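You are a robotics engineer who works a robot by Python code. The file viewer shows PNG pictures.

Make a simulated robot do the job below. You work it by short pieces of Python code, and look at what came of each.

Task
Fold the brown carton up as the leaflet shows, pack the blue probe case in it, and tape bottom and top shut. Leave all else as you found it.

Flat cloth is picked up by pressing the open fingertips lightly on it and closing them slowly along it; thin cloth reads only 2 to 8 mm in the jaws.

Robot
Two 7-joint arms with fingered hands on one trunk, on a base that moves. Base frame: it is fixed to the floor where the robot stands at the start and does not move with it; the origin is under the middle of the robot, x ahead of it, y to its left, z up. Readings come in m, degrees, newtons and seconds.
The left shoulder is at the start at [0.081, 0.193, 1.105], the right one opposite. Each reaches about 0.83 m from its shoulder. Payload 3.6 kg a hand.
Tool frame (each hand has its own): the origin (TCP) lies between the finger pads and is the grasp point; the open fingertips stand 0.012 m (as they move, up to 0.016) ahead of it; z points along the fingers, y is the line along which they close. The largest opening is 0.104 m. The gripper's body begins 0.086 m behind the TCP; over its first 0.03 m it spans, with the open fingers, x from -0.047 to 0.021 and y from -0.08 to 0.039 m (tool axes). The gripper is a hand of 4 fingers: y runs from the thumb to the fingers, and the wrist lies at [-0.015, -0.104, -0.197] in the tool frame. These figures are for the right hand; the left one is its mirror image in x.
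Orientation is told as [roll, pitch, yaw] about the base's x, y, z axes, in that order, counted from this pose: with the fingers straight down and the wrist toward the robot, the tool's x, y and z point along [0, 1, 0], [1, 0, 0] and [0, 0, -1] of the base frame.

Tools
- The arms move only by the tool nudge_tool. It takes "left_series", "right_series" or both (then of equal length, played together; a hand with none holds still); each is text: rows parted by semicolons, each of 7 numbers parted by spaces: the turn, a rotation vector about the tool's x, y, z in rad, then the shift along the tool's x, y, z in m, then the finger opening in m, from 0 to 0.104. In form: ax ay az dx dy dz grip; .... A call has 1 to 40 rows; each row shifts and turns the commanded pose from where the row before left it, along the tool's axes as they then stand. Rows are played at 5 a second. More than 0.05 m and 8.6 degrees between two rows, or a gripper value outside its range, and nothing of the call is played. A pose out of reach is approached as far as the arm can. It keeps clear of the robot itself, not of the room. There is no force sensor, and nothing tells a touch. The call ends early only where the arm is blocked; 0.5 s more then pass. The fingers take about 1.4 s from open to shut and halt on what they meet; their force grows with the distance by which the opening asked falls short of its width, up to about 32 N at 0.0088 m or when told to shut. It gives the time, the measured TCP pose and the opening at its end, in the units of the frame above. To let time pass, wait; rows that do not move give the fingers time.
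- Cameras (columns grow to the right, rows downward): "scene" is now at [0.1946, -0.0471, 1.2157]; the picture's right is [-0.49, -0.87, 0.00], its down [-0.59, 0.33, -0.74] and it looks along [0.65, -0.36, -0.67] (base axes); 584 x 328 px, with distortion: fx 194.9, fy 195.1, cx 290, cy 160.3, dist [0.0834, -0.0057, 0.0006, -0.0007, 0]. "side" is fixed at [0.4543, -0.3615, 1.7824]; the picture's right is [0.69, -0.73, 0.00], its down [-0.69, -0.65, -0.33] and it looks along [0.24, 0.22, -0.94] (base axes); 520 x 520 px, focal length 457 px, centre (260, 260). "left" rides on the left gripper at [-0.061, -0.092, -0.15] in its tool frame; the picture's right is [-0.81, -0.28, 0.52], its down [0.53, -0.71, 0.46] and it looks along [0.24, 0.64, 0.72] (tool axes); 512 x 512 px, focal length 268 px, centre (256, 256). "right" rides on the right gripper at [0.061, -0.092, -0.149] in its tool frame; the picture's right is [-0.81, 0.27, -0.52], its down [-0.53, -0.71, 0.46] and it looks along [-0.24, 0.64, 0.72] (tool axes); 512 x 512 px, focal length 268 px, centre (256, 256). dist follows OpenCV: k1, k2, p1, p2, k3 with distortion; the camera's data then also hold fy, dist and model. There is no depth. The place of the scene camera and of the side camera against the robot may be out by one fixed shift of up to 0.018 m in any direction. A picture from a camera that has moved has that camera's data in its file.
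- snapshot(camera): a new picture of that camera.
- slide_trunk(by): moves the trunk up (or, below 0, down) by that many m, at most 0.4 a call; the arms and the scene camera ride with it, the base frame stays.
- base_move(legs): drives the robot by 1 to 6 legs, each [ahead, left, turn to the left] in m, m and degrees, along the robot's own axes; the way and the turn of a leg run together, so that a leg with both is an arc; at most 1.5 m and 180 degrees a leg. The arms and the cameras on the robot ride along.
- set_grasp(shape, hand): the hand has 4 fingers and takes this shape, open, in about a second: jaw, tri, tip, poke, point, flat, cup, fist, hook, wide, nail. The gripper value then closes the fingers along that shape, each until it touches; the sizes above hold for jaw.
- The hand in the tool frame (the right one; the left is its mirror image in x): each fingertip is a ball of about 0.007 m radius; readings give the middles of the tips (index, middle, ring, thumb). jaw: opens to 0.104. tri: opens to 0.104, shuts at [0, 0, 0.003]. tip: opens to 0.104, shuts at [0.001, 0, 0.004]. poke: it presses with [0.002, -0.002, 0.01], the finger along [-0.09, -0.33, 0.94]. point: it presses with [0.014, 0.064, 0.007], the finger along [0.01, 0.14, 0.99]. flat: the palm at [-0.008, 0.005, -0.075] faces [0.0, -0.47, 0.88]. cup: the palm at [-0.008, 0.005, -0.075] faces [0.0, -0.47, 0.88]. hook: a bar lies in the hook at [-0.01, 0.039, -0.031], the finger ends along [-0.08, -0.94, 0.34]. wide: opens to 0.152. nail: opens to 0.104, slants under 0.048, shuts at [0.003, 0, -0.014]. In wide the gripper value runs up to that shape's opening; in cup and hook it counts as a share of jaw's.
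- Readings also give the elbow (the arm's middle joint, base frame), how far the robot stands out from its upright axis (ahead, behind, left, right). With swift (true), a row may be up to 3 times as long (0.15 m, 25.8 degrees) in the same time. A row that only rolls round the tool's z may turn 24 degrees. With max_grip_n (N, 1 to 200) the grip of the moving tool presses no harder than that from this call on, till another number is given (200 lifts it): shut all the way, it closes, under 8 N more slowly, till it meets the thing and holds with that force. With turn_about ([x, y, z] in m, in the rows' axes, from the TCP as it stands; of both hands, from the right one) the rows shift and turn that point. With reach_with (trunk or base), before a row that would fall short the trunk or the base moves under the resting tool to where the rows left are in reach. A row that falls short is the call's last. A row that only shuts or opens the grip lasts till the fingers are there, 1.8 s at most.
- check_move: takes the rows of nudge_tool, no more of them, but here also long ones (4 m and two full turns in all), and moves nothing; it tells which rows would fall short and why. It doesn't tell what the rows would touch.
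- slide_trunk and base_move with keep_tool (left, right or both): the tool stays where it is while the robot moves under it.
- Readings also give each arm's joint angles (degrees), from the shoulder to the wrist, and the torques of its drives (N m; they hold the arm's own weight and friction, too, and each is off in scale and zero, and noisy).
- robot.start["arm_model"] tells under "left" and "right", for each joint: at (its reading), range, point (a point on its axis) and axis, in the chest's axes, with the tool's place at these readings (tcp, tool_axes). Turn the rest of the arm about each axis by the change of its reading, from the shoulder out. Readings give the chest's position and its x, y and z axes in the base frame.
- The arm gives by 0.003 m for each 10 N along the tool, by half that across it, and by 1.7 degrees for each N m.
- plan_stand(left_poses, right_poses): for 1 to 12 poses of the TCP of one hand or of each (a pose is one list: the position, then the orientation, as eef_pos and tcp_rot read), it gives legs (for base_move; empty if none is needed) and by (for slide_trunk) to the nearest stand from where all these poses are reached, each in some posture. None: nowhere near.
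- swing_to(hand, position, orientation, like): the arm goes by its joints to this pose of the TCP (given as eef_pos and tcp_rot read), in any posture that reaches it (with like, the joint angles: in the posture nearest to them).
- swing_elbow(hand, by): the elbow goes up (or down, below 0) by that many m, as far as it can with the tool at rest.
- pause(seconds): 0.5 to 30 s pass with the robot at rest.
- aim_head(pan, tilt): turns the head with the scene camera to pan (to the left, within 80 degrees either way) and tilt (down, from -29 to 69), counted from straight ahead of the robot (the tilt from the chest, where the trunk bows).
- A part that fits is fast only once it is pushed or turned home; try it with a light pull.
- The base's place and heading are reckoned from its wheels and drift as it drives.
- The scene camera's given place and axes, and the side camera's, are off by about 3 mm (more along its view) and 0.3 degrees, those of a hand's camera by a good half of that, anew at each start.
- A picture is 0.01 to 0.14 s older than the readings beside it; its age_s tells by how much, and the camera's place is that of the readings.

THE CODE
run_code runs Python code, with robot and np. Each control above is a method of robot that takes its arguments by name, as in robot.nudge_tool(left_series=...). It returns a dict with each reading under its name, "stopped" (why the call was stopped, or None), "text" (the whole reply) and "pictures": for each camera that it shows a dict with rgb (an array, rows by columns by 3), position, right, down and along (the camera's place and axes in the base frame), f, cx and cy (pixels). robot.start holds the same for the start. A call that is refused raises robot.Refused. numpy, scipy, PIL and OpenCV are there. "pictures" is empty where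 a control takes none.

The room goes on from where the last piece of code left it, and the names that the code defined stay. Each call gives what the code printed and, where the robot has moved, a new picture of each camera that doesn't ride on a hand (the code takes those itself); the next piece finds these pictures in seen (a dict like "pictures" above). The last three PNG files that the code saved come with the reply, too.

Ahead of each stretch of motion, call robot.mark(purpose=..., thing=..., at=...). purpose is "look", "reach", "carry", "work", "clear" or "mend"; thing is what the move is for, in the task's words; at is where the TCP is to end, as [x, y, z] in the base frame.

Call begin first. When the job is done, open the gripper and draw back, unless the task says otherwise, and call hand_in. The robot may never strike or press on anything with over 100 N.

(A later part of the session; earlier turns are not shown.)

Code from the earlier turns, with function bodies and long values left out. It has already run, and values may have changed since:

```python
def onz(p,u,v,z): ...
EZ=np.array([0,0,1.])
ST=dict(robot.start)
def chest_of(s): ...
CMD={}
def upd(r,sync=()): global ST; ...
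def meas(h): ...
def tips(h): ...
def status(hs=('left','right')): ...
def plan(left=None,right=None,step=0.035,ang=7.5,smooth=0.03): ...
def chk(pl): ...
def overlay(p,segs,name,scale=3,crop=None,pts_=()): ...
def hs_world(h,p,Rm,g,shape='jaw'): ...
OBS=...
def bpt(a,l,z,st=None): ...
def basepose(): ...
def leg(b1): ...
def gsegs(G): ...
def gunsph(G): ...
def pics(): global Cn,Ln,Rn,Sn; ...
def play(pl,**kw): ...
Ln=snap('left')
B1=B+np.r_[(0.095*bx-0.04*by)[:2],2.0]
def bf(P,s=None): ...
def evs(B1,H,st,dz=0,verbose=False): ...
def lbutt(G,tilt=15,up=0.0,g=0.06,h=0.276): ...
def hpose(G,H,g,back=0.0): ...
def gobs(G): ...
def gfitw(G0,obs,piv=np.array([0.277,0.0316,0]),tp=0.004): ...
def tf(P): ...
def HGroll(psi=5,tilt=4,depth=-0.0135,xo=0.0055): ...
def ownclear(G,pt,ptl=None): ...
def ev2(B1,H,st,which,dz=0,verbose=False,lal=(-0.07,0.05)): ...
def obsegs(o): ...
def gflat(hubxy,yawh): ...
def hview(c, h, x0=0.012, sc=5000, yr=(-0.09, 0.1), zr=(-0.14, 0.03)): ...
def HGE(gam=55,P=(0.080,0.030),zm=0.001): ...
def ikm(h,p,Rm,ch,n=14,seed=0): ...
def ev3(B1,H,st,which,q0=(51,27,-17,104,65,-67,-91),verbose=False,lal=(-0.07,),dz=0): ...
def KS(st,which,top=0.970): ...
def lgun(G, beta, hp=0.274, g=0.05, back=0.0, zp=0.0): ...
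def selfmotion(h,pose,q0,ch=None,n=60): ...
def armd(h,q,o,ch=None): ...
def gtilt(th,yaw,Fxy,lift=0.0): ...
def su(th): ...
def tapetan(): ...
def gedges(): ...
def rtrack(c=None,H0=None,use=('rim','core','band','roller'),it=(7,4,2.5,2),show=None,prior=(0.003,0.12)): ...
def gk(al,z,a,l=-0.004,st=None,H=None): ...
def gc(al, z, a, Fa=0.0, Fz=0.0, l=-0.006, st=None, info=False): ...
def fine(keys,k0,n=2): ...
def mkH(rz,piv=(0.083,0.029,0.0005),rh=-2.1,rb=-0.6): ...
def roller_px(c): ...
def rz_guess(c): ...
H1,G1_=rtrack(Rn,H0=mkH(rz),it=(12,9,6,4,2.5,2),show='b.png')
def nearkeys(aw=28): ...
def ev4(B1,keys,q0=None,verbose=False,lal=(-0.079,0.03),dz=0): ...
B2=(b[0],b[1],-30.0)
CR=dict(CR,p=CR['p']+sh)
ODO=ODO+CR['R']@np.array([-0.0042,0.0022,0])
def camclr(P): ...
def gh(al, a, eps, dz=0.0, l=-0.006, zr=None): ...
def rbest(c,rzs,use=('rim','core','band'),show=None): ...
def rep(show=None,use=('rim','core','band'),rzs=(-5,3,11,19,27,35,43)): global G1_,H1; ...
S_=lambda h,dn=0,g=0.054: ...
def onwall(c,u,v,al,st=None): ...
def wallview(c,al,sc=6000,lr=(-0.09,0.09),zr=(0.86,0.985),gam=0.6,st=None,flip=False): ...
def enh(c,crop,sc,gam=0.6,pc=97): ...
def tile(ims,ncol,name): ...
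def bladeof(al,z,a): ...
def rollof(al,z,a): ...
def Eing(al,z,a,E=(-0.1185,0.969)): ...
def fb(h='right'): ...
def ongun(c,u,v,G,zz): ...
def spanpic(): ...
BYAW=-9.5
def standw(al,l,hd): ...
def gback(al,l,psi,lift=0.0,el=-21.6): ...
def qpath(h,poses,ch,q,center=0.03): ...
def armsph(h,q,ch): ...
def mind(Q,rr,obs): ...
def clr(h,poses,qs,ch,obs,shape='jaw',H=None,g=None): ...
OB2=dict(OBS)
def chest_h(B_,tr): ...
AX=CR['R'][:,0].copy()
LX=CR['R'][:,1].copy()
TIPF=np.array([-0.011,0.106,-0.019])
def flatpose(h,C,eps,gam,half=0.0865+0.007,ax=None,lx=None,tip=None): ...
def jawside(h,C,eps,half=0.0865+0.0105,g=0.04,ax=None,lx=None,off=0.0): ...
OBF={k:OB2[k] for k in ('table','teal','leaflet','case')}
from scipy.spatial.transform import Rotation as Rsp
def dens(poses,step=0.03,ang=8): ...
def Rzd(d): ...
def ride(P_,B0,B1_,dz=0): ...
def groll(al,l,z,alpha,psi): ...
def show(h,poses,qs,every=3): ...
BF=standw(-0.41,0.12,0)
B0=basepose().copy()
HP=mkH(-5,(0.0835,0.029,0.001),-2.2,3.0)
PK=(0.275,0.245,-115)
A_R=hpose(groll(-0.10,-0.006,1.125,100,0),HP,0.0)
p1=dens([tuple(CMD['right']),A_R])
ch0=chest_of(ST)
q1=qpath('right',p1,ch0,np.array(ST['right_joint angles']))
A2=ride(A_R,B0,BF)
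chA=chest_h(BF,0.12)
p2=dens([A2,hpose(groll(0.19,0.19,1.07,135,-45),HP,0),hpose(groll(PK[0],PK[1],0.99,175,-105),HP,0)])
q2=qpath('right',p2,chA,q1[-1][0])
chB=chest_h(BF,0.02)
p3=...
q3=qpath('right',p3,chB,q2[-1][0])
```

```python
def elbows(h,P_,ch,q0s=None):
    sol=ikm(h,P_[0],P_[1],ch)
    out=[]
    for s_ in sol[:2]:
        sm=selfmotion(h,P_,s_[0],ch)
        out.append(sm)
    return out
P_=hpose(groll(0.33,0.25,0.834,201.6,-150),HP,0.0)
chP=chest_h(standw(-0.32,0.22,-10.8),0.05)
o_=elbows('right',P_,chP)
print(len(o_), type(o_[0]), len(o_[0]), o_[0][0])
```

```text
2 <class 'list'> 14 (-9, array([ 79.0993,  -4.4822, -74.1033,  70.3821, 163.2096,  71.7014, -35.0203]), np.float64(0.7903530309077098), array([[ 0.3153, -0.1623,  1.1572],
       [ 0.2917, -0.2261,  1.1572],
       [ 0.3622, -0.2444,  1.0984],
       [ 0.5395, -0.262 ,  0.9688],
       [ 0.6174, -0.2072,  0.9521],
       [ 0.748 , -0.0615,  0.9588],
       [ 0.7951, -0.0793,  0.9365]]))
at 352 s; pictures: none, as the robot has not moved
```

```python
for stn,tr,pk in [((-0.32,0.22,-10.8),0.05,(0.33,0.25,-150)),((-0.32,0.22,-10.8),0.05,(0.33,0.27,-130)),((-0.36,0.34,-8),0.04,(0.33,0.27,-135)),((-0.36,0.40,-15),0.04,(0.33,0.26,-140)),((-0.36,0.40,-15),0.10,(0.33,0.26,-140))]:
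    P_=hpose(groll(pk[0],pk[1],0.834,201.6,pk[2]),HP,0.0); chP=chest_h(standw(*stn),tr)
    print(stn,tr,pk, mind(*hs_world('right',P_[0],P_[1],0.09),OB2))
    for sm in elbows('right',P_,chP):
        for e_ in sm[::max(1,len(sm)//5)]:
            d_=mind(*armsph('right',e_[1],chP),OB2)
            print('   ',np.round(e_[1]).astype(int),'m %d'%e_[2],'el',np.round(bf(e_[3][3],CR),2),'box',d_['box'],'leaf',d_['leaflet'])
        print('   --')
```

```text
(-0.32, 0.22, -10.8) 0.05 (0.33, 0.25, -150) {'table': 0.062, 'teal': 0.434, 'leaflet': 0.062, 'case': 0.164, 'box': 0.119, 'wall': 0.107}
    [ 79  -4 -74  70 163  72 -35] m 0 el [-0.04  0.02  0.97] box -0.056 leaf 0.066
    [ 75  -6 -68  70 159  70 -40] m 5 el [-0.05  0.03  0.96] box -0.07 leaf 0.066
    [ 71  -8 -62  70 154  68 -44] m 10 el [-0.06  0.04  0.94] box -0.082 leaf 0.066
    [ 67 -10 -56  70 149  66 -49] m 13 el [-0.07  0.06  0.93] box -0.086 leaf 0.066
    [ 64 -13 -50  70 145  64 -53] m 10 el [-0.09  0.07  0.92] box -0.072 leaf 0.066
    [ 59 -17 -42  70 138  59 -59] m 5 el [-0.1   0.09  0.92] box -0.047 leaf 0.066
    [ 56 -21 -36  70 134  56 -63] m 2 el [-0.11  0.11  0.92] box -0.031 leaf 0.066
   --
    [ 124  -21 -145   70 -141   61   20] m 2 el [0.02 0.09 1.16] box 0.067 leaf 0.066
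    [ 123  -19 -142   70 -143   63   18] m 3 el [0.02 0.08 1.16] box 0.062 leaf 0.066
    [ 121  -17 -139   70 -146   64   15] m 5 el [0.02 0.07 1.15] box 0.057 leaf 0.066
    [ 120  -16 -136   70 -148   65   13] m 7 el [0.02 0.07 1.15] box 0.052 leaf 0.066
    [ 118  -14 -133   70 -150   66   11] m 8 el [0.02 0.06 1.14] box 0.047 leaf 0.066
    [ 115  -11 -127   70 -155   69    6] m 9 el [0.02 0.05 1.12] box 0.037 leaf 0.066
    [ 113  -10 -125   70 -157   70    4] m 6 el [0.02 0.04 1.11] box 0.032 leaf 0.066
    [ 111   -9 -122   70 -159   70    2] m 4 el [0.02 0.03 1.11] box 0.027 leaf 0.066
    [ 109   -8 -119   70 -162   71    0] m 2 el [0.02 0.03 1.1 ] box 0.022 leaf 0.066
   --
(-0.32, 0.22, -10.8) 0.05 (0.33, 0.27, -130) {'table': 0.062, 'teal': 0.412, 'leaflet': 0.099, 'case': 0.17, 'box': 0.073, 'wall': 0.1}
    [ 63  -7 -47  75 163  47 -74] m 0 el [-0.09  0.04  0.92] box -0.088 leaf 0.114
    [ 61  -9 -44  75 163  46 -77] m 1 el [-0.09  0.05  0.91] box -0.082 leaf 0.114
    [ 60 -11 -41  75 162  46 -81] m 2 el [-0.1   0.06  0.91] box -0.077 leaf 0.114
    [ 58 -12 -38  75 161  45 -84] m 2 el [-0.1   0.07  0.91] box -0.072 leaf 0.114
    [ 56 -16 -32  75 160  43 -90] m 4 el [-0.11  0.09  0.91] box -0.055 leaf 0.114
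    [ 55 -18 -30  75 159  42 -94] m 4 el [-0.12  0.1   0.91] box -0.045 leaf 0.114
    [ 54 -20 -27  75 159  42 -97] m 3 el [-0.12  0.11  0.91] box -0.035 leaf 0.114
    [  52  -22  -24   75  158   41 -100] m 1 el [-0.13  0.12  0.91] box -0.025 leaf 0.114
   --
    [ 125  -14 -145   75   17  -47 -157] m 2 el [0.02 0.05 1.17] box 0.046 leaf 0.114
    [ 124  -12 -142   75   16  -48 -160] m 4 el [0.02 0.04 1.16] box 0.041 leaf 0.114
    [ 121   -9 -136   75   14  -49 -167] m 5 el [0.02 0.03 1.15] box 0.032 leaf 0.114
    [ 119   -7 -133   75   13  -49 -170] m 2 el [0.02 0.02 1.14] box 0.027 leaf 0.114
   --
(-0.36, 0.34, -8) 0.04 (0.33, 0.27, -135) {'table': 0.062, 'teal': 0.428, 'leaflet': 0.09, 'case': 0.174, 'box': 0.089, 'wall': 0.102}
    [ 128    3 -146   79    9  -44 -156] m 1 el [-0.01  0.09  1.17] box 0.061 leaf 0.097
    [ 127    5 -143   79    9  -44 -159] m 4 el [-0.01  0.09  1.16] box 0.056 leaf 0.097
    [ 124    9 -137   79    8  -45 -166] m 6 el [-0.01  0.07  1.15] box 0.046 leaf 0.097
    [ 122   10 -134   79    8  -45 -169] m 3 el [-0.01  0.06  1.14] box 0.041 leaf 0.097
   --
    [ 110   18 -112   79    5  -47  170] m 2 el [-0.03  0.03  1.09] box 0.008 leaf 0.097
    [ 95  21 -89  79   1 -48 149] m 22 el [-0.05  0.02  1.03] box -0.027 leaf 0.097
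    [ 80  17 -65  79  -2 -48 128] m 40 el [-0.08  0.04  0.97] box -0.059 leaf 0.097
    [ 67   7 -40  79  -6 -46 103] m 29 el [-0.11  0.09  0.91] box -0.051 leaf 0.097
    [ 59  -7 -20  79  -9 -44  80] m 16 el [-0.14  0.16  0.89] box 0.019 leaf 0.097
    [ 56 -22   0  79 -10 -41  55] m 1 el [-0.14  0.23  0.9 ] box 0.083 leaf 0.085
   --
(-0.36, 0.4, -15) 0.04 (0.33, 0.26, -140) {'table': 0.062, 'teal': 0.434, 'leaflet': 0.085, 'case': 0.169, 'box': 0.095, 'wall': 0.103}
    [ 127    1 -146   74    9  -40 -156] m 0 el [-0.04  0.12  1.17] box 0.072 leaf 0.09
    [ 126    3 -143   74    9  -40 -159] m 3 el [-0.04  0.12  1.16] box 0.067 leaf 0.09
    [ 123    6 -137   74    8  -41 -166] m 6 el [-0.04  0.1   1.15] box 0.057 leaf 0.09
    [ 121    7 -134   74    8  -41 -169] m 2 el [-0.04  0.1   1.14] box 0.052 leaf 0.09
   --
    [ 111   14 -114   74    6  -43  171] m 0 el [-0.06  0.07  1.09] box 0.025 leaf 0.09
    [ 97  17 -91  74   3 -44 150] m 22 el [-0.08  0.06  1.03] box -0.012 leaf 0.09
    [ 83  15 -68  74   0 -44 128] m 37 el [-0.11  0.08  0.97] box -0.05 leaf 0.09
    [ 69   5 -42  74  -4 -44 103] m 28 el [-0.13  0.13  0.92] box -0.012 leaf 0.09
    [ 62  -7 -21  74  -7 -42  79] m 15 el [-0.15  0.19  0.9 ] box 0.055 leaf 0.09
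    [ 59 -22  -1  74  -9 -40  55] m 1 el [-0.15  0.26  0.91] box 0.1 leaf 0.071
   --
(-0.36, 0.4, -15) 0.1 (0.33, 0.26, -140) {'table': 0.062, 'teal': 0.434, 'leaflet': 0.085, 'case': 0.169, 'box': 0.095, 'wall': 0.103}
    [ 109   -1 -144   58    3  -35 -155] m 2 el [-0.05  0.14  1.16] box 0.075 leaf 0.09
    [ 108    0 -141   58    2  -36 -158] m 5 el [-0.05  0.14  1.15] box 0.072 leaf 0.09
    [ 106    3 -134   58    1  -36 -165] m 7 el [-0.06  0.12  1.14] box 0.064 leaf 0.09
    [ 104    4 -131   58    0  -36 -168] m 3 el [-0.06  0.12  1.14] box 0.061 leaf 0.09
    [ 103    5 -128   58    0  -36 -171] m 0 el [-0.06  0.12  1.13] box 0.057 leaf 0.09
   --
    [  95   10 -108   58   -4  -35  171] m 1 el [-0.08  0.1   1.1 ] box 0.039 leaf 0.09
    [ 83  11 -84  58  -7 -34 149] m 22 el [-0.1   0.1   1.05] box 0.016 leaf 0.09
    [ 72   7 -60  58 -10 -32 126] m 30 el [-0.13  0.12  1.01] box -0.002 leaf 0.09
    [ 62  -2 -34  58 -11 -30  99] m 21 el [-0.15  0.17  0.98] box 0.031 leaf 0.09
    [ 57 -12 -13  58 -10 -27  74] m 11 el [-0.15  0.22  0.97] box 0.076 leaf 0.09
   --
at 352 s; pictures: none, as the robot has not moved
```

```python
import dis
GI={'p':np.zeros(3),'R':np.eye(3)}
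for b_ in (0,30,60,90):
    P_=lgun(GI,b_); print(b_,np.round(P_[0],4),np.round(P_[1],3).tolist(),P_[2])
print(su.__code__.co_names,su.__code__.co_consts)
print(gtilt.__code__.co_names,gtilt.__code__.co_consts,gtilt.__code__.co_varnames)
for th in (0,30,60,90):
    try:
        x_=su(th); print(th,x_)
    except Exception as e: print(e)
for k in ('GH','GT','GT2','GS','G0','G1','G2','GM','GE','HG0'):
    v=globals()[k]
    if isinstance(v,dict) and 'p' in v: print(k,np.round(bf(v['p'],CR),3),np.round(CR['R'].T@v['R'],2).tolist())
    else: print(k,type(v))
print(B1,B2)
```

```text
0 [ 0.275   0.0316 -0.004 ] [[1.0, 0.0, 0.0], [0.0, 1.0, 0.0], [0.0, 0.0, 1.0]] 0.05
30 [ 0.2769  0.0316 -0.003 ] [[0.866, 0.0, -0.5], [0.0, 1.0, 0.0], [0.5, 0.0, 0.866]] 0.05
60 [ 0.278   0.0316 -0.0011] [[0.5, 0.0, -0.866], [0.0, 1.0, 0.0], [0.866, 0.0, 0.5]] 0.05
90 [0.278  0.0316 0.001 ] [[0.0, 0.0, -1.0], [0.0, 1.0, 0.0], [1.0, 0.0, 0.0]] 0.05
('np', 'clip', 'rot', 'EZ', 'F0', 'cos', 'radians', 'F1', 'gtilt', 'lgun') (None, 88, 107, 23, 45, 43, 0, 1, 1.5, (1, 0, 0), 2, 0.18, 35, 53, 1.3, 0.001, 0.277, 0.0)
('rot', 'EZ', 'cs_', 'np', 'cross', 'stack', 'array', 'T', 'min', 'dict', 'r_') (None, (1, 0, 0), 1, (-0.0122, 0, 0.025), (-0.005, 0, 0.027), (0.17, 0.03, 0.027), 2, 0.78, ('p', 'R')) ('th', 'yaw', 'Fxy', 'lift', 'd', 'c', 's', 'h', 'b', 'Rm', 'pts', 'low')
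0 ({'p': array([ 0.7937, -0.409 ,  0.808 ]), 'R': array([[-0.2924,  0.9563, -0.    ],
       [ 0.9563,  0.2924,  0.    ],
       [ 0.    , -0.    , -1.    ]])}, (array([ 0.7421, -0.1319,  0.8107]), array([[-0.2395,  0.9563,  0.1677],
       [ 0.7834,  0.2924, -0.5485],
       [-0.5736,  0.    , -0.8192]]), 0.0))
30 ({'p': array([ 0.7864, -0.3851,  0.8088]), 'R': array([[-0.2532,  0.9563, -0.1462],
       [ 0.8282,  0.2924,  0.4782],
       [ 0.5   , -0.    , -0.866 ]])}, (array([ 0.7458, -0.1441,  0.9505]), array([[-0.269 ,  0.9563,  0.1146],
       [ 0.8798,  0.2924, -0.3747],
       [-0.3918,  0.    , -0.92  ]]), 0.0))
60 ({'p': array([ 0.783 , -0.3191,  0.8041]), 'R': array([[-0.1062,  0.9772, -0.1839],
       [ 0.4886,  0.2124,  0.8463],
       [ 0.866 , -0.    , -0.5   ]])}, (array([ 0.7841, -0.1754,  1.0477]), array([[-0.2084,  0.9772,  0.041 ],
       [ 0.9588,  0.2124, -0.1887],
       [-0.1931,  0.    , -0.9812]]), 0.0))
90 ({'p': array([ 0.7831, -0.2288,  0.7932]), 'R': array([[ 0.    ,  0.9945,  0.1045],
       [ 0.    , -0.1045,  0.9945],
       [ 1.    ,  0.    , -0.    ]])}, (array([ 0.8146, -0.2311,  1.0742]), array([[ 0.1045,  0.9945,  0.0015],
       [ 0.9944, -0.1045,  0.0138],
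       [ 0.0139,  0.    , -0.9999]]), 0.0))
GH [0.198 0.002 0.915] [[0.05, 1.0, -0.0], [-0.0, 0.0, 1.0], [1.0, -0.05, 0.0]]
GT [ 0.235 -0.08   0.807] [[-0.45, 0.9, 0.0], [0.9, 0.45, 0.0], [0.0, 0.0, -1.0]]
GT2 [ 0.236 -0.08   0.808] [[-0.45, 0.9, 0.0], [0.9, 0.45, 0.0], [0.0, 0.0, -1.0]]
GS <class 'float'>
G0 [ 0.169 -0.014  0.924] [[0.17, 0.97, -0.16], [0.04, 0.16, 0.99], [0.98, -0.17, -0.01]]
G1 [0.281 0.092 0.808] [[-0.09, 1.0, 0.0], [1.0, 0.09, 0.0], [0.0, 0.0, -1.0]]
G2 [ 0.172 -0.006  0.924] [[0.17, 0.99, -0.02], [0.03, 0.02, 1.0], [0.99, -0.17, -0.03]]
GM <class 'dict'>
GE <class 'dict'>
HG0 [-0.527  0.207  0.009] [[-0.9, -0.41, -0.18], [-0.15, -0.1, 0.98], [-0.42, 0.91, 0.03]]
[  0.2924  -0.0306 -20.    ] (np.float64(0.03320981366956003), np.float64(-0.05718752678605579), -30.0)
at 352 s; pictures: none, as the robot has not moved
```

```python
def ghang(al,l,z,alpha=93.3,psi=15):
    G_=groll(0,0,0,alpha,psi); G_['p']=bpt(al,l,z,CR); return G_
def glay(th,al,l,hd,lift=0.0,st=None):
    "gun tilted th from flat; (al,l)= roller centre when flat, hd = handle heading in the box frame; pivots on the roller's plate-side rim"
    st=CR if st is None else st
    a=np.radians(BYAW+hd); d_=np.array([np.cos(a),np.sin(a),0]); e=np.radians(th)
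    h_=np.cos(e)*d_+np.sin(e)*EZ; b_=np.cross(d_,EZ); z_=np.cross(h_,b_)
    Rg=np.column_stack([h_,b_,z_]); pv=np.array([-0.0122,0,0.0255])
    P0_=bpt(al,l,0.780,st)-0.0122*d_
    p_=P0_-Rg@pv
    low=min((p_+Rg@np.array(x))[2] for x in [(-0.0122,0,0.0255),(-0.005,0,0.0275),(0.17,0.03,0.0275),(-0.0122,0,-0.0255)])
    return {'p':p_+EZ*(0.780-low+lift),'R':Rg}
LAY=(0.225,-0.02,105)
for th in (90,0): G_=glay(th,*LAY); print(np.round(bf(G_['p'],CR),3),np.round(CR['R'].T@G_['R'],2).tolist())
BF=standw(-0.40,0.12,0); chA=chest_h(BF,0.12); chB=chest_h(BF,0.02)
GHO=ghang(0.20,0.02,0.925)
PR_=hpose(GHO,HP,0.0); PL_=lgun(GHO,70,0.277,0.05)
print('R',np.round(bf(PR_[0],CR),3),[(np.round(s_[0]),round(s_[1])) for s_ in ikm('right',PR_[0],PR_[1],chA)[:2]])
print('L',np.round(bf(PL_[0],CR),3),[(np.round(s_[0]),round(s_[1])) for s_ in ikm('left',PL_[0],PL_[1],chA)[:2]])
print(mind(*hs_world('right',PR_[0],PR_[1],0.1),OB2), mind(*gunsph(GHO),OB2))
seq=[lgun(glay(th,*LAY),b_,0.277,0.0) for th,b_ in [(90,70),(75,60),(60,50),(45,41),(30,33),(15,26),(0,20)]]
sol=ikm('left',seq[0][0],seq[0][1],chB)
for s_ in sol[:2]:
    pp=dens(seq); qs=qpath('left',pp,chB,s_[0],center=0.005); show('L',pp,qs); print(clr('left',pp,qs,chB,OB2,g=0.04))
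print([mind(*gunsph(glay(th,*LAY)),OB2) for th in (90,0)])
```

```text
[ 0.235 -0.056  0.792] [[-0.0, 0.97, -0.26], [0.0, 0.26, 0.97], [1.0, 0.0, -0.0]]
[ 0.225 -0.02   0.808] [[-0.26, 0.97, 0.0], [0.97, 0.26, 0.0], [0.0, 0.0, -1.0]]
R [0.232 0.03  1.007] [(array([107.,  45., -98.,  85., -54.,  27.,  68.]), 49), (array([ 131.,   35., -137.,   85., -160.,  -19., -168.]), 4)]
L [0.246 0.032 1.204] []
{'table': 0.211, 'teal': 0.202, 'leaflet': 0.282, 'case': 0.166, 'box': 0.072, 'wall': 0.207} {'table': 0.134, 'teal': 0.251, 'leaflet': 0.317, 'case': 0.114, 'box': 0.062, 'wall': 0.151}
[{'table': 0.001, 'teal': 0.175, 'leaflet': 0.406, 'case': 0.001, 'box': 0.097, 'wall': 0.116}, {'table': -0.004, 'teal': 0.223, 'leaflet': 0.165, 'case': 0.043, 'box': 0.077, 'wall': 0.168}]
at 352 s; pictures: none, as the robot has not moved
```

```python
LAY=(0.205,0.0,100)
for stn in [(-0.40,0.12,0),(-0.37,0.12,-8),(-0.34,0.18,-10),(-0.32,0.22,-10.8)]:
    for tr in (0.12,0.04):
        ch_=chest_h(standw(*stn),tr); out=[]
        for nm_,G_ in (('ho',ghang(0.185,0.03,0.925,psi=10)),('td',glay(90,*LAY)),('45',glay(45,*LAY)),('flat',glay(0,*LAY))):
            row=[]
            for b_ in ((90,70,50,30) if nm_ in('ho','td') else (50,35,20,5)):
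                P_=lgun(G_,b_,0.277,0.0); sol=ikm('left',P_[0],P_[1],ch_,n=6)
                row.append('%2d'%sol[0][1] if sol else ' X')
            out.append(nm_+':'+','.join(row))
        print(stn,tr,' | '.join(out))
P_=lgun(glay(90,*LAY),50); print(np.round(CR['R'].T@P_[1],2))
```

```text
(-0.4, 0.12, 0) 0.12 ho:13, X, X, X | td: X, X, X, X | 45: 1, 8, 9, 7 | flat:63,10,19,21
(-0.4, 0.12, 0) 0.04 ho: 5, X, X, X | td: 2, X, X, X | 45: 2, 2, 0,20 | flat:28,31,24,26
(-0.37, 0.12, -8) 0.12 ho:26,14, X, X | td:21, X, X, X | 45: 2, 5, 4, 1 | flat:58,10,12,12
(-0.37, 0.12, -8) 0.04 ho:19, 9, X, X | td:22, 1, X, X | 45:30,23,22,17 | flat:28,28,19,20
(-0.34, 0.18, -10) 0.12 ho:24, 6, X, X | td:14, X, X, X | 45: 7, 3, 0, 0 | flat:31, 0, 2,10
(-0.34, 0.18, -10) 0.04 ho:17, X, X, X | td:14, X, X, X | 45:27,22,21,16 | flat:15,15,10,18
(-0.32, 0.22, -10.8) 0.12 ho:20, X, X, X | td: 7, X, X, X | 45: 6, 1, 0, 0 | flat:25, 6,33, 0
(-0.32, 0.22, -10.8) 0.04 ho:17, X, X, X | td: 8, X, X, X | 45:25,22,20,15 | flat:10, 7, 6, 1
[[-0.13  0.98 -0.11]
 [ 0.75  0.17  0.63]
 [ 0.64  0.   -0.77]]
at 352 s; pictures: none, as the robot has not moved
```

```python
for stn in [(-0.40,0.12,0),(-0.38,0.10,-5)]:
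    for tr in (0.12,0.04):
        ch_=chest_h(standw(*stn),tr); out=[]
        for nm_,th,G_ in (('ho',90,ghang(0.185,0.03,0.925,psi=10)),('td',90,glay(90,*LAY)),('70',70,glay(70,*LAY)),('45',45,glay(45,*LAY)),('flat',0,glay(0,*LAY))):
            row=[]
            for t_ in (0,10,20,35):
                P_=lgun(G_,th+t_,0.277,0.0); sol=ikm('left',P_[0],P_[1],ch_,n=8)
                row.append('%2d'%max(s_[1] for s_ in sol) if sol else ' X')
            out.append(nm_+':'+','.join(row))
        print(stn,tr,' | '.join(out))
for t_ in (0,10,20,35):
    P_=lgun(glay(0,*LAY),t_,0.277,0.0); print(t_,np.round(bf(P_[0],CR),3),mind(*hs_world('left',P_[0],P_[1],0.04),OB2), np.round(bf(P_[0]+P_[1]@np.array([0.015,-0.104,-0.197]),CR),3))
```

```text
(-0.4, 0.12, 0) 0.12 ho:13,22,30,40 | td: X,12,20,29 | 70:26,34,40,48 | 45:41,38,48,45 | flat:55,59,59,53
(-0.4, 0.12, 0) 0.04 ho: 5,19,27,34 | td: 2,13,21,31 | 70:28,35,41,45 | 45:34,39,42,38 | flat:45,43,43,46
(-0.38, 0.1, -5) 0.12 ho:28,33,38,46 | td:19,27,34,42 | 70:36,41,42,43 | 45:38,40,37,36 | flat:50,49,50,55
(-0.38, 0.1, -5) 0.04 ho:20,23,27,35 | td:20,28,35,43 | 70:28,33,38,39 | 45:30,35,32,29 | flat:35,35,35,39
0 [0.188 0.279 0.812] {'table': 0.021, 'teal': 0.433, 'leaflet': 0.04, 'case': 0.264, 'box': 0.094, 'wall': 0.254} [0.083 0.276 1.008]
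10 [0.188 0.28  0.811] {'table': 0.019, 'teal': 0.462, 'leaflet': 0.012, 'case': 0.269, 'box': 0.123, 'wall': 0.255} [0.077 0.31  1.003]
20 [0.188 0.281 0.811] {'table': 0.015, 'teal': 0.491, 'leaflet': -0.013, 'case': 0.269, 'box': 0.152, 'wall': 0.257} [0.071 0.343 0.991]
35 [0.188 0.281 0.81 ] {'table': 0.008, 'teal': 0.517, 'leaflet': -0.028, 'case': 0.27, 'box': 0.185, 'wall': 0.259} [0.063 0.387 0.963]
at 352 s; pictures: none, as the robot has not moved
```

```python
BF=standw(-0.385,0.105,-4); B0=basepose().copy()
LAY=(0.20,-0.02,100)
HO=(0.185,0.01,0.925)
HP=mkH(-7,(0.0838,0.0295,0.001),-2.3,3.5)
PRa=ride(hpose(ghang(HO[0],HO[1],1.003,psi=10),HP,0.0),BF,B0)
Lp=lgun(ghang(HO[0]-0.02,HO[1]+0.13,0.925+0.06,psi=10),108,0.277,0.054)
PLa=ride(Lp,BF,B0)
cl=tuple(CMD['left']); cr=tuple(CMD['right'])
midR=hpose(ghang(-0.15,-0.03,0.99,78,-3),HP,0.0)
pl=plan(left=[(cl[0]+0.05*EZ,cl[1],0.054),PLa],right=[midR,PRa])
def cross(pl,HR=None,HL=None,shapes=('jaw','jaw')):
    best=(9,0)
    for i,(a,b) in enumerate(zip(pl['left'],pl['right'])):
        Ql,rl=hs_world('left',a[0],a[1],max(a[2],0.02),shapes[0]); Qr,rr=hs_world('right',b[0],b[1],max(b[2],0.04),shapes[1])
        if HR is not None:
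            Qg,rg=gunsph({'p':b[0]+b[1]@HR['p'],'R':b[1]@HR['R']}); Qr=np.vstack([Qr,Qg]); rr=np.r_[rr,rg]
        if HL is not None:
            Qg,rg=gunsph({'p':a[0]+a[1]@HL['p'],'R':a[1]@HL['R']}); Ql=np.vstack([Ql,Qg]); rl=np.r_[rl,rg]
        d_=(np.linalg.norm(Ql[:,None]-Qr[None],axis=2)-rl[:,None]-rr[None]).min()
        if d_<best[0]: best=(round(float(d_),3),i)
    return best
print(len(pl['left']),cross(pl,HR=HP))
ch0=chest_of(ST)
for h in ('left','right'):
    qs=qpath(h,pl[h],ch0,np.array(ST[h+'_joint angles']),center=0.005); show(h,pl[h],qs); print(clr(h,pl[h],qs,ch0,OB2,H=HP if h=='right' else None,g=0.05))
# the ride
for t_ in np.linspace(0,1,5):
    Bt=B0+(BF-B0)*t_; a=ride(PLa,B0,Bt); b=ride(PRa,B0,Bt)
    print(np.round(bf(a[0],CR),2),np.round(bf(b[0],CR),2),min(mind(*hs_world('left',*a),OB2).values()),min(mind(*hs_world('right',*b),OB2).values()),min(mind(*gunsph({'p':b[0]+b[1]@HP['p'],'R':b[1]@HP['R']}),OB2).values()))
print(leg(BF))
```

```text
13 (0.066, 6)
left 0 [ 0.051 -0.011  1.007] e 0.000 m 47 [104  24 -77  53 104 -66 -46] el [-0.15  0.29  1.19] wr [0.07 0.09 1.2 ]
left 3 [ 0.043 -0.006  1.077] e 0.000 m 47 [105  30 -68  69  91 -68 -15] el [-0.15  0.32  1.2 ] wr [0.03 0.11 1.27]
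left 6 [ 0.033 -0.001  1.139] e 0.000 m 44 [110  34 -67  79  81 -71  18] el [-0.15  0.34  1.23] wr [-0.    0.11  1.33]
left 9 [0.023 0.004 1.201] e 0.000 m 36 [118  35 -69  84  76 -78  47] el [-0.15  0.35  1.27] wr [-0.04  0.11  1.39]
left 12 [0.013 0.009 1.263] e 0.000 m 27 [130  32 -75  83  77 -88  71] el [-0.16  0.34  1.32] wr [-0.07  0.09  1.45]
left 12 [0.013 0.009 1.263] e 0.000 m 27 [130  32 -75  83  77 -88  71] el [-0.16  0.34  1.32] wr [-0.07  0.09  1.45]
{('hand', 'box'): (0.026, 0)}
right 0 [-0.187 -0.01   1.035] e 0.000 m 3 [ 117   51 -130  140  139   37 -150] el [-0.47 -0.35  1.23] wr [-0.38 -0.11  1.1 ]
right 3 [-0.148 -0.026  1.068] e 0.000 m 7 [ 142   42 -139  136  152   29 -132] el [-0.45 -0.32  1.33] wr [-0.33 -0.12  1.16]
right 6 [-0.105 -0.055  1.08 ] e 0.000 m 5 [ 148   38 -141  124  146   15 -113] el [-0.45 -0.31  1.36] wr [-0.27 -0.15  1.2 ]
right 9 [-0.062 -0.088  1.082] e 0.000 m 31 [ 130   46 -116  110   90  -13  -62] el [-0.45 -0.33  1.29] wr [-0.22 -0.18  1.21]
right 12 [-0.018 -0.121  1.085] e 0.000 m 49 [105  43 -80  94  97 -40 -80] el [-0.43 -0.33  1.2 ] wr [-0.16 -0.21  1.23]
right 12 [-0.018 -0.121  1.085] e 0.000 m 49 [105  43 -80  94  97 -40 -80] el [-0.43 -0.33  1.2 ] wr [-0.16 -0.21  1.23]
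{('gun', 'box'): (0.011, 6)}
[0.01 0.01 1.26] [-0.02 -0.12  1.08] 0.276 0.104 0.025
[0.07 0.04 1.26] [ 0.05 -0.09  1.08] 0.276 0.1 0.02
[0.12 0.08 1.26] [ 0.11 -0.05  1.08] 0.278 0.1 0.02
[0.17 0.11 1.26] [ 0.16 -0.02  1.08] 0.258 0.108 0.021
[0.21 0.15 1.26] [0.22 0.02 1.08] 0.218 0.133 0.056
[0.18911795316702634, 0.010481231317762683, 16.5]
at 352 s; pictures: none, as the robot has not moved
```

```python
Lp=lgun(ghang(HO[0]-0.03,HO[1]+0.16,0.925+0.07,psi=10),108,0.277,0.054); PLa=ride(Lp,BF,B0)
midR=hpose(ghang(-0.165,-0.025,0.998,76,-3),HP,0.0)
pl=plan(left=[(cl[0]+0.05*EZ,cl[1],0.054),PLa],right=[midR,PRa])
print(cross(pl,HR=HP))
robot.mark(purpose='carry',thing='tape gun (up and over the carton, to be laid aside); left hand lets go of the carton',at=[float(x) for x in PRa[0]])
play(pl); status()
rep()
```

```text
(0.08, 6)
left pos [ 0.5934 -0.2536  1.2705] rpy [-18.1   3.1 -15.7] err mm [ 1.1 -0.1 -2.7] deg [-0.2 -0.2  0.3] gap 0.0546
   q [143.3, 38.1, -92.8, 86.0, 89.3, -78.5, 70.4] tau [15.0, -2.12, 5.48, -1.14, -0.23, 0.31, 0.05]
right pos [ 0.5364 -0.4114  1.0795] rpy [-49.3   3.1  76.7] err mm [ 0.5 -3.5 -5.5] deg [ 0.2  0.3 -0. ] gap 0.0395
   q [134.1, 38.3, -122.0, 94.0, 139.5, -18.3, -103.8] tau [21.13, -0.41, 13.0, -2.32, 0.19, 1.55, -0.12]
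t 354.9 base [0.0319, -0.0642, -30.0] chest [0.0606, -0.0809, 1.2344] [0.7994, -0.4633, -0.3825]
F left [-0.  -0.7 -0.2] right [ 1.8 -1.5 -7.3] err mm L [ 1.1  0.1 -2.7] R [ 1.1 -3.3 -5.5] gap 0.0395 t 354.9
trk n {'rim': 40, 'core': 31, 'band': 14} rot(h,b,z) vs HE [-1.7  2.6 -2.2] tcp in gun [0.083  0.0278 0.    ]
    roller [-0.0567 -0.1214  1.0015] alpha 98.4 yaw -5.9 roll -0.8
at 355 s; pictures: scene, side
```

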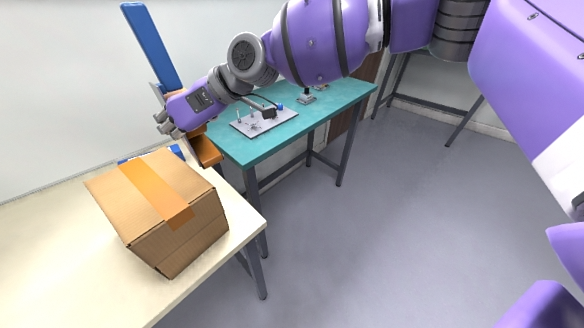

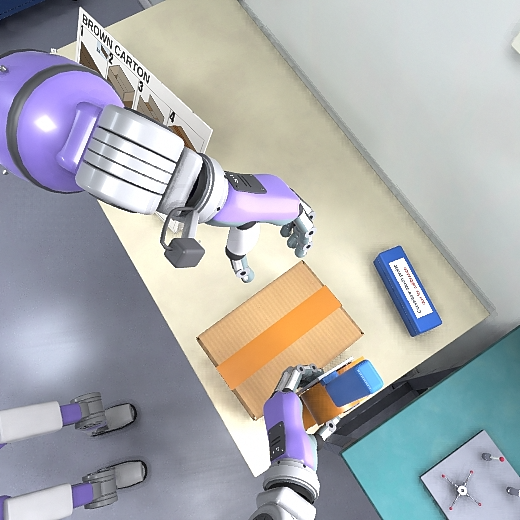

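```python
robot.mark(purpose='carry',thing='tape gun (to its resting place behind the carton)',at=[float(x) for x in ride(PRa,B0,BF)[0]])
lg=leg(BF); r_=robot.base_move(legs=[[float(x) for x in lg]])
cmd_old={h:tuple(CMD[h]) for h in CMD}
upd(r_); Bn=basepose().copy(); print(r_['stopped'],Bn,BF)
for h in cmd_old: CMD[h]=list(ride(cmd_old[h],B0,Bn))
r_=robot.aim_head(pan=-8,tilt=32); upd(r_)
status(); rep()
print(ODO)
```

```text
None [  0.2119  -0.1247 -14.3   ] [  0.2115  -0.1245 -13.5   ]
left pos [ 0.8071 -0.153   1.2714] rpy [-18.1   2.9  -0.1] err mm [ 4.6  2.4 -1.8] deg [-0.1 -0.4  0.2] gap 0.0546
   q [143.3, 38.1, -92.8, 85.9, 89.4, -78.5, 70.2] tau [14.51, -2.26, 5.66, -0.83, -0.23, 0.39, 0.04]
right pos [ 0.797  -0.3193  1.082 ] rpy [-49.7   3.2  92.6] err mm [ 7. -0. -3.] deg [ 0.  -0.1  0.2] gap 0.0395
   q [134.2, 38.3, -122.0, 94.1, 139.6, -18.1, -103.9] tau [20.3, -1.17, 12.1, -2.25, 0.23, 1.46, -0.05]
t 358.3 base [0.2121, -0.1248, -14.3] chest [0.2485, -0.1336, 1.2353] [0.8964, -0.2258, -0.3815]
F left [-0.  -0.2  0. ] right [ 1. -2. -5.] err mm L [ 4.1  3.1 -1.8] R [ 6.9  1.1 -3. ] gap 0.0395 t 358.3
trk n {'rim': 39, 'core': 31, 'band': 14} rot(h,b,z) vs HE [-1.9  2.9 -2.2] tcp in gun [0.0843 0.0286 0.0021]
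    roller [ 0.1855 -0.0002  1.0025] alpha 97.8 yaw 9.7 roll -0.7
[-0.0028  0.0104  0.    ]
at 358 s; pictures: scene, side
```

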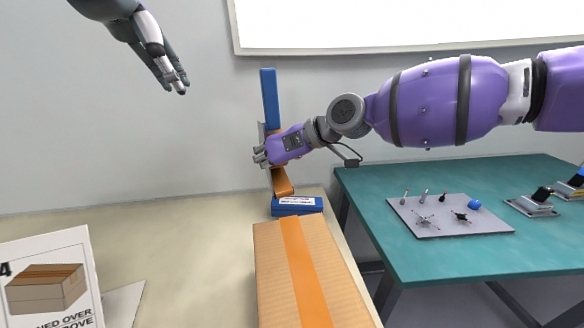

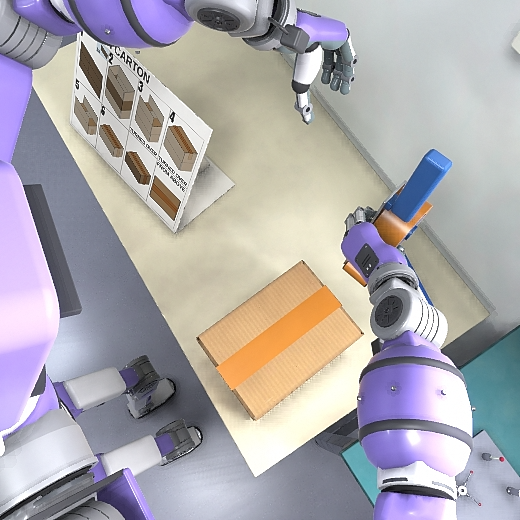

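```python
CMD['left'][0]=meas('left')[0]+np.array([-0.001,0,0.002]); CMD['right'][0]=meas('right')[0]+np.array([-0.0013,0.001,0.004])
pics()
def boxsegs(st,z0=0.78,z1=0.969,a=0.1215,w=0.0865):
    c=[bpt(x,y,0,st) for x,y in [(-a,-w),(a,-w),(a,w),(-a,w)]]
    S=[]
    for i in range(4):
        p_,q_=c[i],c[(i+1)%4]
        S+=[(p_+z1*EZ,q_+z1*EZ),(p_+z0*EZ,q_+z0*EZ),(p_+z0*EZ,p_+z1*EZ)]
    return S
segs=boxsegs(CR)+obsegs(OBS['case'])+obsegs(OBS['leaflet'])
overlay(Cn,segs,'c.png',2); overlay(Ln,segs+gsegs(G1_),'l.png',2); overlay(Sn,segs,'s.png',2)
print('head front',[np.round(bf(onz(Sn,u,v,z),CR),3) for u,v,z in [(78,310,1.3),(40,187,1.3),(78,310,1.2)]], np.round(bf(Cn['position'],CR),3))
```

```text
head front [array([-0.193,  0.118,  1.3  ]), array([-0.154,  0.272,  1.3  ]), array([-0.212,  0.161,  1.2  ])] [-0.202  0.069  1.348]
at 358 s; pictures: c.png, l.png, s.png
```

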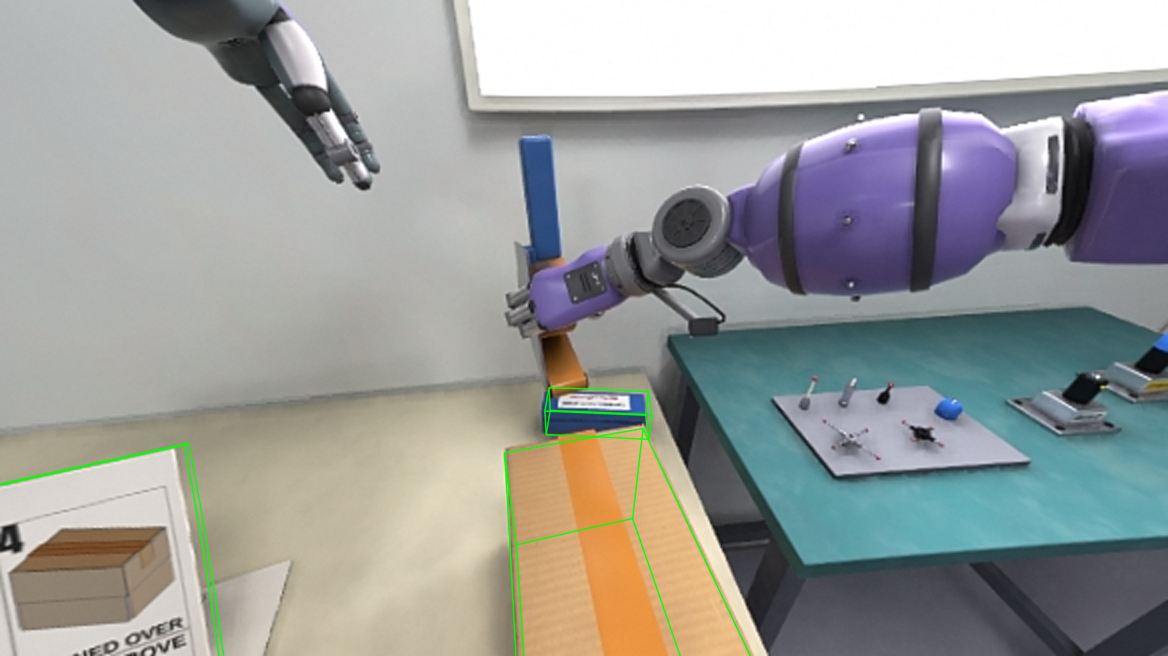

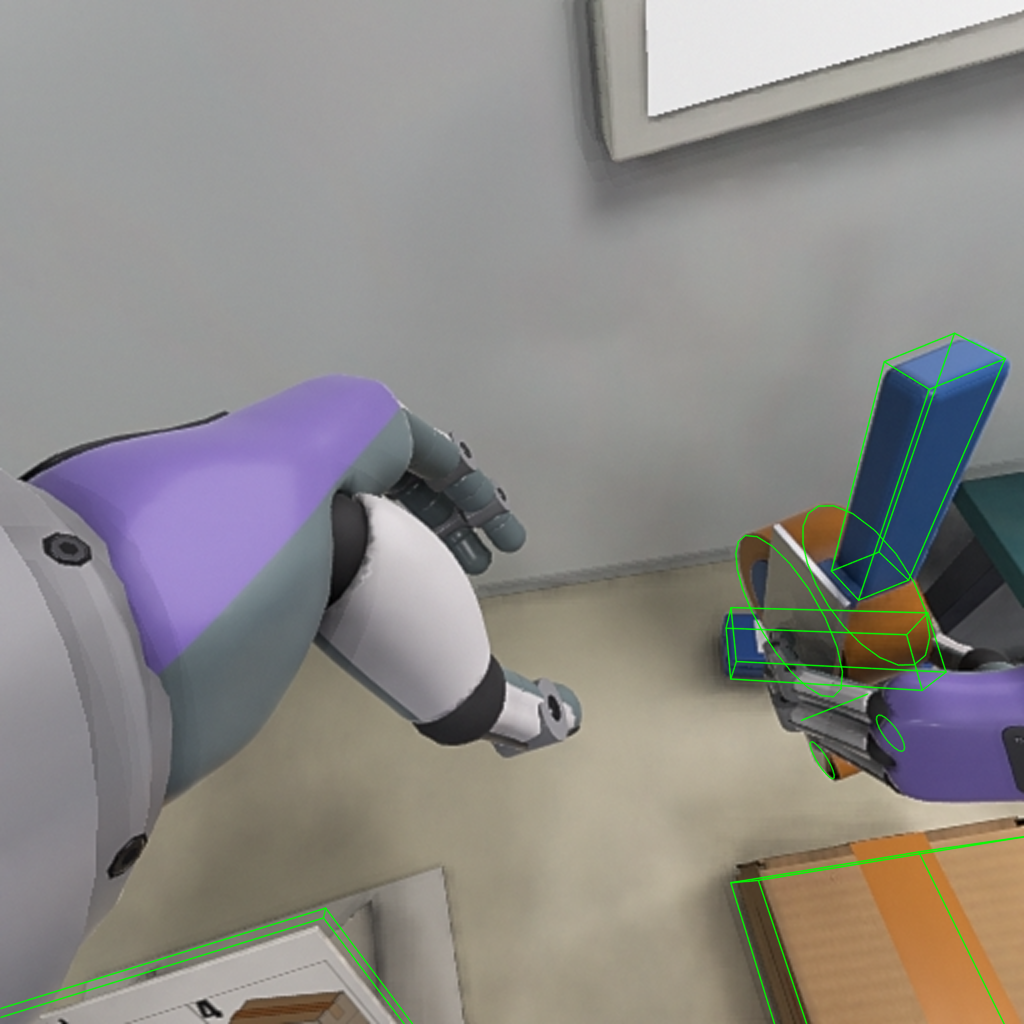

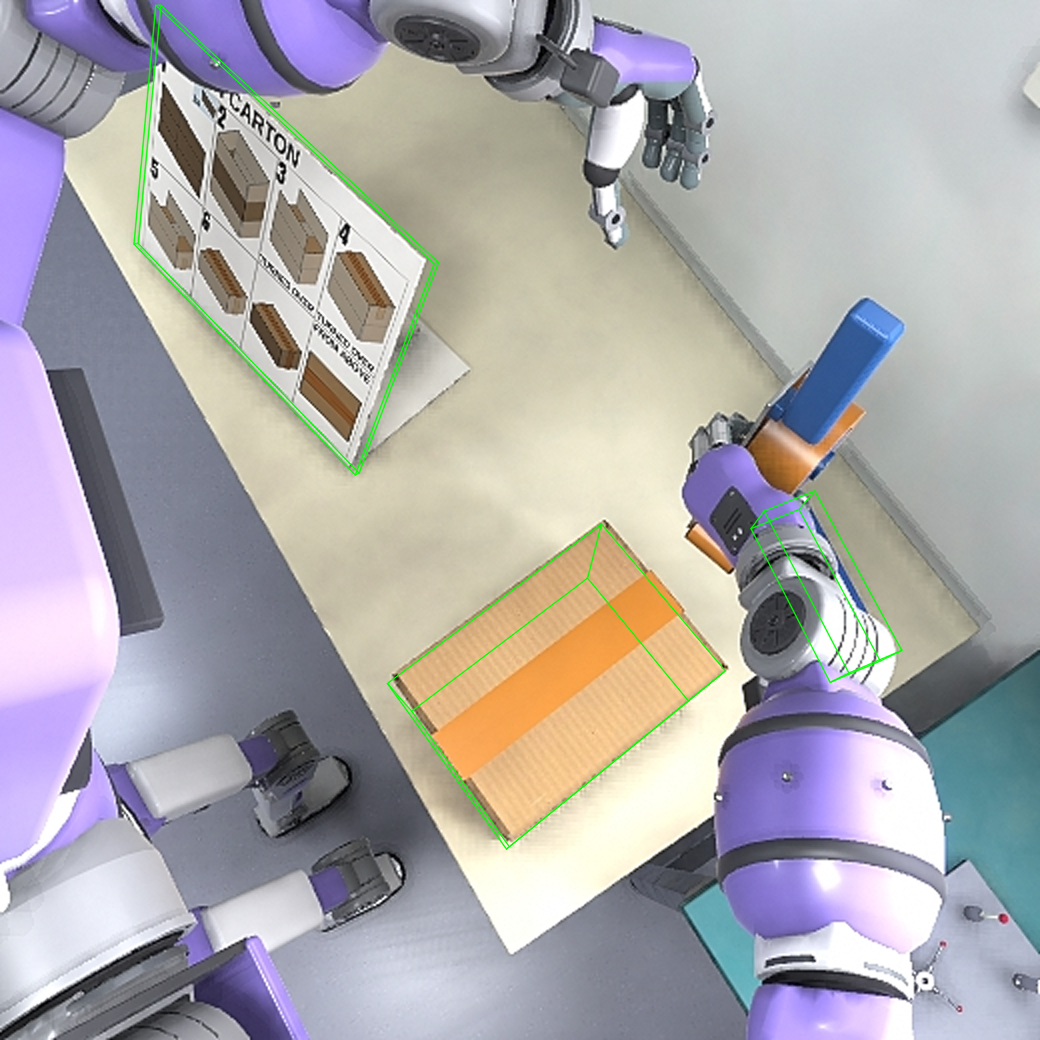

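```python
robot.mark(purpose='carry',thing='tape gun (down behind the carton)',at=[float(x) for x in CMD['right'][0]-0.08*EZ])
m0={h:meas(h)[0].copy() for h in CMD}
r_=robot.slide_trunk(by=-0.08); upd(r_); print(r_['stopped'])
for h in CMD: CMD[h][0]=CMD[h][0]+meas(h)[0]-m0[h]
robot.mark(purpose='reach',thing='tape gun handle (left hand takes it back)',at=[float(x) for x in lgun(ghang(*HO,psi=10),100,0.277)[0]])
r_=robot.set_grasp(shape='tip',hand='left'); upd(r_); CMD['left'][2]=0.104
status(); rep(); print(ST['left_fingertips'], tips('left'))
```

```text
None
left pos [ 0.8058 -0.1531  1.1916] rpy [-18.2   2.9  -0.1] err mm [ 0.8 -0.9 -3.7] deg [-0.2 -0.4  0.2] gap 0.0935
   q [124.5, 32.3, -49.7, 90.7, 65.6, -104.8, 67.5] tau [14.8, -0.18, 4.46, 1.98, -0.28, 0.48, 0.07]
right pos [ 0.796  -0.3202  1.0032] rpy [-49.7   3.2  92.5] err mm [ 0.6 -1.  -4.1] deg [ 0.  -0.1  0.1] gap 0.0392
   q [100.3, 42.1, -62.0, 99.8, 85.9, -50.2, -75.1] tau [19.67, 2.24, 12.45, 1.5, 0.11, 1.79, -0.08]
t 360.7 base [0.2121, -0.1248, -14.3] chest [0.2685, -0.1398, 1.1539] [0.8398, -0.2116, -0.5001]
F left [-0.3  0.2  0.4] right [ 0.4  1.5 -5.7] err mm L [ 0.9 -0.8 -3.7] R [ 0.8 -0.9 -4.1] gap 0.0392 t 360.7
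trk n {'rim': 37, 'core': 31, 'band': 14} rot(h,b,z) vs HE [-1.9  3.  -1.3] tcp in gun [ 0.0853  0.0284 -0.0001]
    roller [0.1831 0.0009 0.9233] alpha 98.7 yaw 9.6 roll -0.5
[[0.0005, 0.0583, 0.0022], [0.0102, -0.0041, -0.0443], [0.0256, -0.0072, -0.053], [0.0001, -0.0585, 0.0023]] [[ 0.8639 -0.1534  1.1864]
 [ 0.8037 -0.1296  1.2307]
 [ 0.8008 -0.1122  1.2343]
 [ 0.7473 -0.1536  1.1923]]
at 361 s; pictures: scene, side
```

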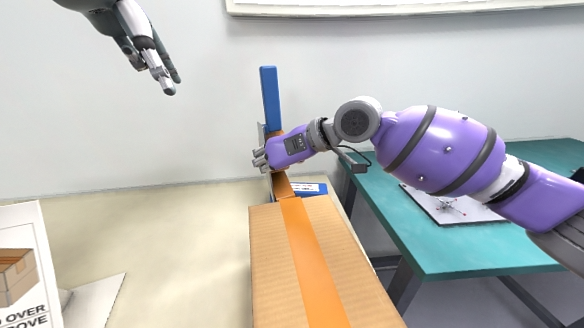

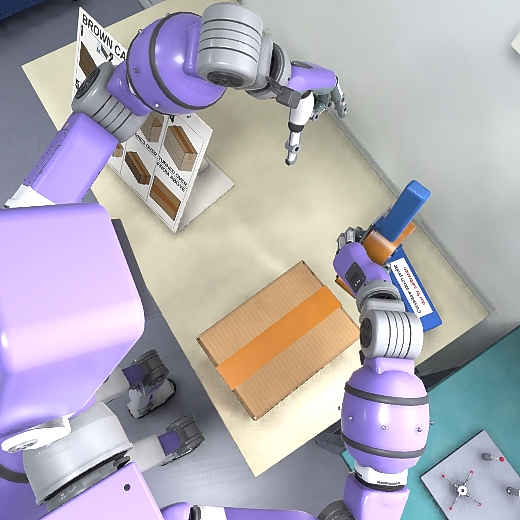

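```python
ch0=chest_of(ST)
print(np.round(bf(np.array(ST['left_elbow']),CR),3), mind(*armsph('left',np.array(ST['left_joint angles']),ch0),OB2))
def rotpose(P_,axis,deg,about):
    R_=Rsp.from_rotvec(np.asarray(axis)/np.linalg.norm(axis)*np.radians(deg)).as_matrix()
    return (about+R_@(P_[0]-about),R_@P_[1],P_[2])
Gn=dict(G1_); zg=Gn['R'][:,2]
PRb=rotpose(tuple(CMD['right']),zg,-5.0,meas('right')[0])
Rr=PRb[1]@CMD['right'][1].T
GN={'p':meas('right')[0]+Rr@(Gn['p']-meas('right')[0]),'R':Rr@Gn['R']}
print(np.round(CR['R'].T@GN['R'],3),np.round(bf(GN['p'],CR),3))
TILT=12
PLb=lgun(GN,90+TILT,0.277,0.055,0.04)
viaL=(PLb[0]+0.06*LX+0.005*EZ,PLb[1],0.06)
pl=plan(left=[viaL,PLb],right=[PRb])
print(cross(pl,HR=H1,shapes=('tip','jaw')))
qs=qpath('left',pl['left'],ch0,np.array(ST['left_joint angles']),center=0.005); show('L',pl['left'],qs); print(clr('left',pl['left'],qs,ch0,OB2))
print(chk(pl))
```

```text
[-0.008  0.413  1.182] {'table': 0.331, 'teal': 0.597, 'leaflet': 0.145, 'case': 0.527, 'box': 0.261, 'wall': 0.313}
[[ 0.065  0.984 -0.167]
 [ 0.02   0.166  0.986]
 [ 0.998 -0.068 -0.009]] [0.19  0.002 0.92 ]
(0.025, 4)
L 0 [0.216 0.148 1.21 ] e 0.000 m 22 [142  32 -75  83  80 -92  70] el [-0.03  0.41  1.26] wr [0.11 0.2  1.4 ]
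L 3 [0.24  0.057 1.24 ] e 0.000 m 21 [147  10 -78  56  79 -93  64] el [-0.02  0.29  1.29] wr [0.14 0.1  1.44]
L 4 [0.24  0.024 1.237] e 0.000 m 22 [147   4 -77  50  77 -93  64] el [-0.02  0.26  1.29] wr [0.14 0.07 1.43]
{}
check 5 rows: every row is in reach
left fingertips at the last pose, as now bent (base frame): [[0.876, -0.308, 1.229], [0.815, -0.289, 1.278], [0.813, -0.272, 1.283], [0.758, -0.309, 1.236]]
right fingertips at the last pose, as now bent (base frame): [[0.793, -0.29, 0.993], [0.803, -0.29, 1.007], [0.808, -0.288, 1.022], [0.797, -0.351, 1.001]]
True
at 363 s; pictures: scene, side
```

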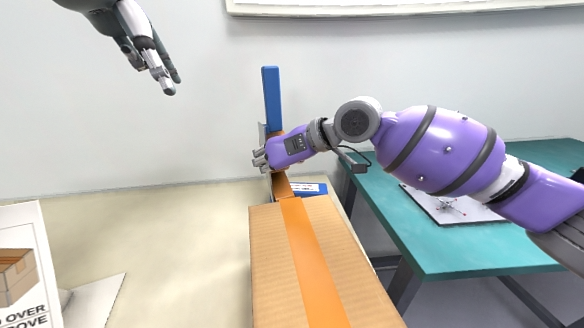

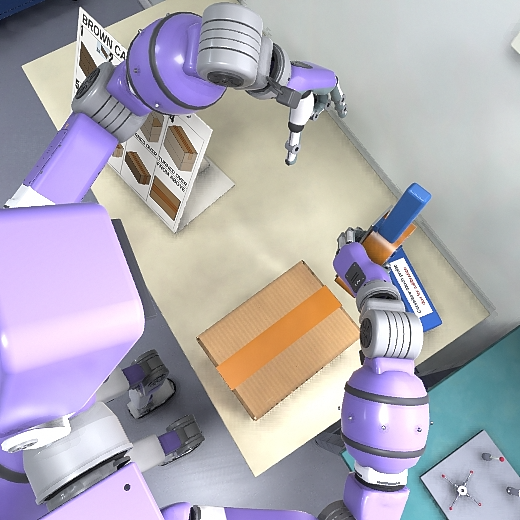

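```python
rep()
Gn=dict(G1_); zg=Gn['R'][:,2]
alpha=np.degrees(np.arctan2(Gn['R'][2,0],Gn['R'][2,1]))
PRb=rotpose(tuple(CMD['right']),zg,-(alpha-93.0),meas('right')[0])
Rr=PRb[1]@CMD['right'][1].T
GN={'p':meas('right')[0]+Rr@(Gn['p']-meas('right')[0]),'R':Rr@Gn['R']}
PLb=lgun(GN,90+TILT,0.277,0.055,0.038)
viaL=(PLb[0]+0.06*LX+0.005*EZ,PLb[1],0.06)
play(plan(left=[viaL,PLb],right=[PRb]))
rep()
overlay(Ln,gsegs(G1_),'l.png',4,(160,180,400,420))
print(ST['left_joint angles'], np.round(G1_['R'].T@(tips('left')-G1_['p']).T,4).T)
```

```text
F left [-0.3  0.2  0.4] right [ 0.4  1.5 -5.7] err mm L [ 0.9 -0.8 -3.7] R [ 0.8 -0.9 -4.1] gap 0.0392 t 360.7
trk n {'rim': 38, 'core': 30, 'band': 14} rot(h,b,z) vs HE [-1.9  3.2 -1.7] tcp in gun [ 0.0855  0.0283 -0.0001]
    roller [0.1837 0.0013 0.9229] alpha 98.4 yaw 9.6 roll -0.4
F left [ 0.  -0.4  0.3] right [ 1.4  2.  -5.8] err mm L [ 0.6  2.5 -2. ] R [-1.1 -1.9 -5.6] gap 0.0392 t 369.0
trk n {'rim': 38, 'core': 30, 'band': 14} rot(h,b,z) vs HE [-2.   3.1 -1.6] tcp in gun [0.0841 0.0285 0.0014]
    roller [ 0.1893 -0.0002  0.9191] alpha 93.0 yaw 10.0 roll -0.4
[141.6, 3.2, -64.5, 53.1, 64.4, -98.5, 63.8] [[ 0.3122  0.0684  0.012 ]
 [ 0.3598  0.031   0.0329]
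 [ 0.3657  0.0276  0.0495]
 [ 0.3136 -0.0013  0.0137]]
at 369 s; pictures: scene, side, l.png
```

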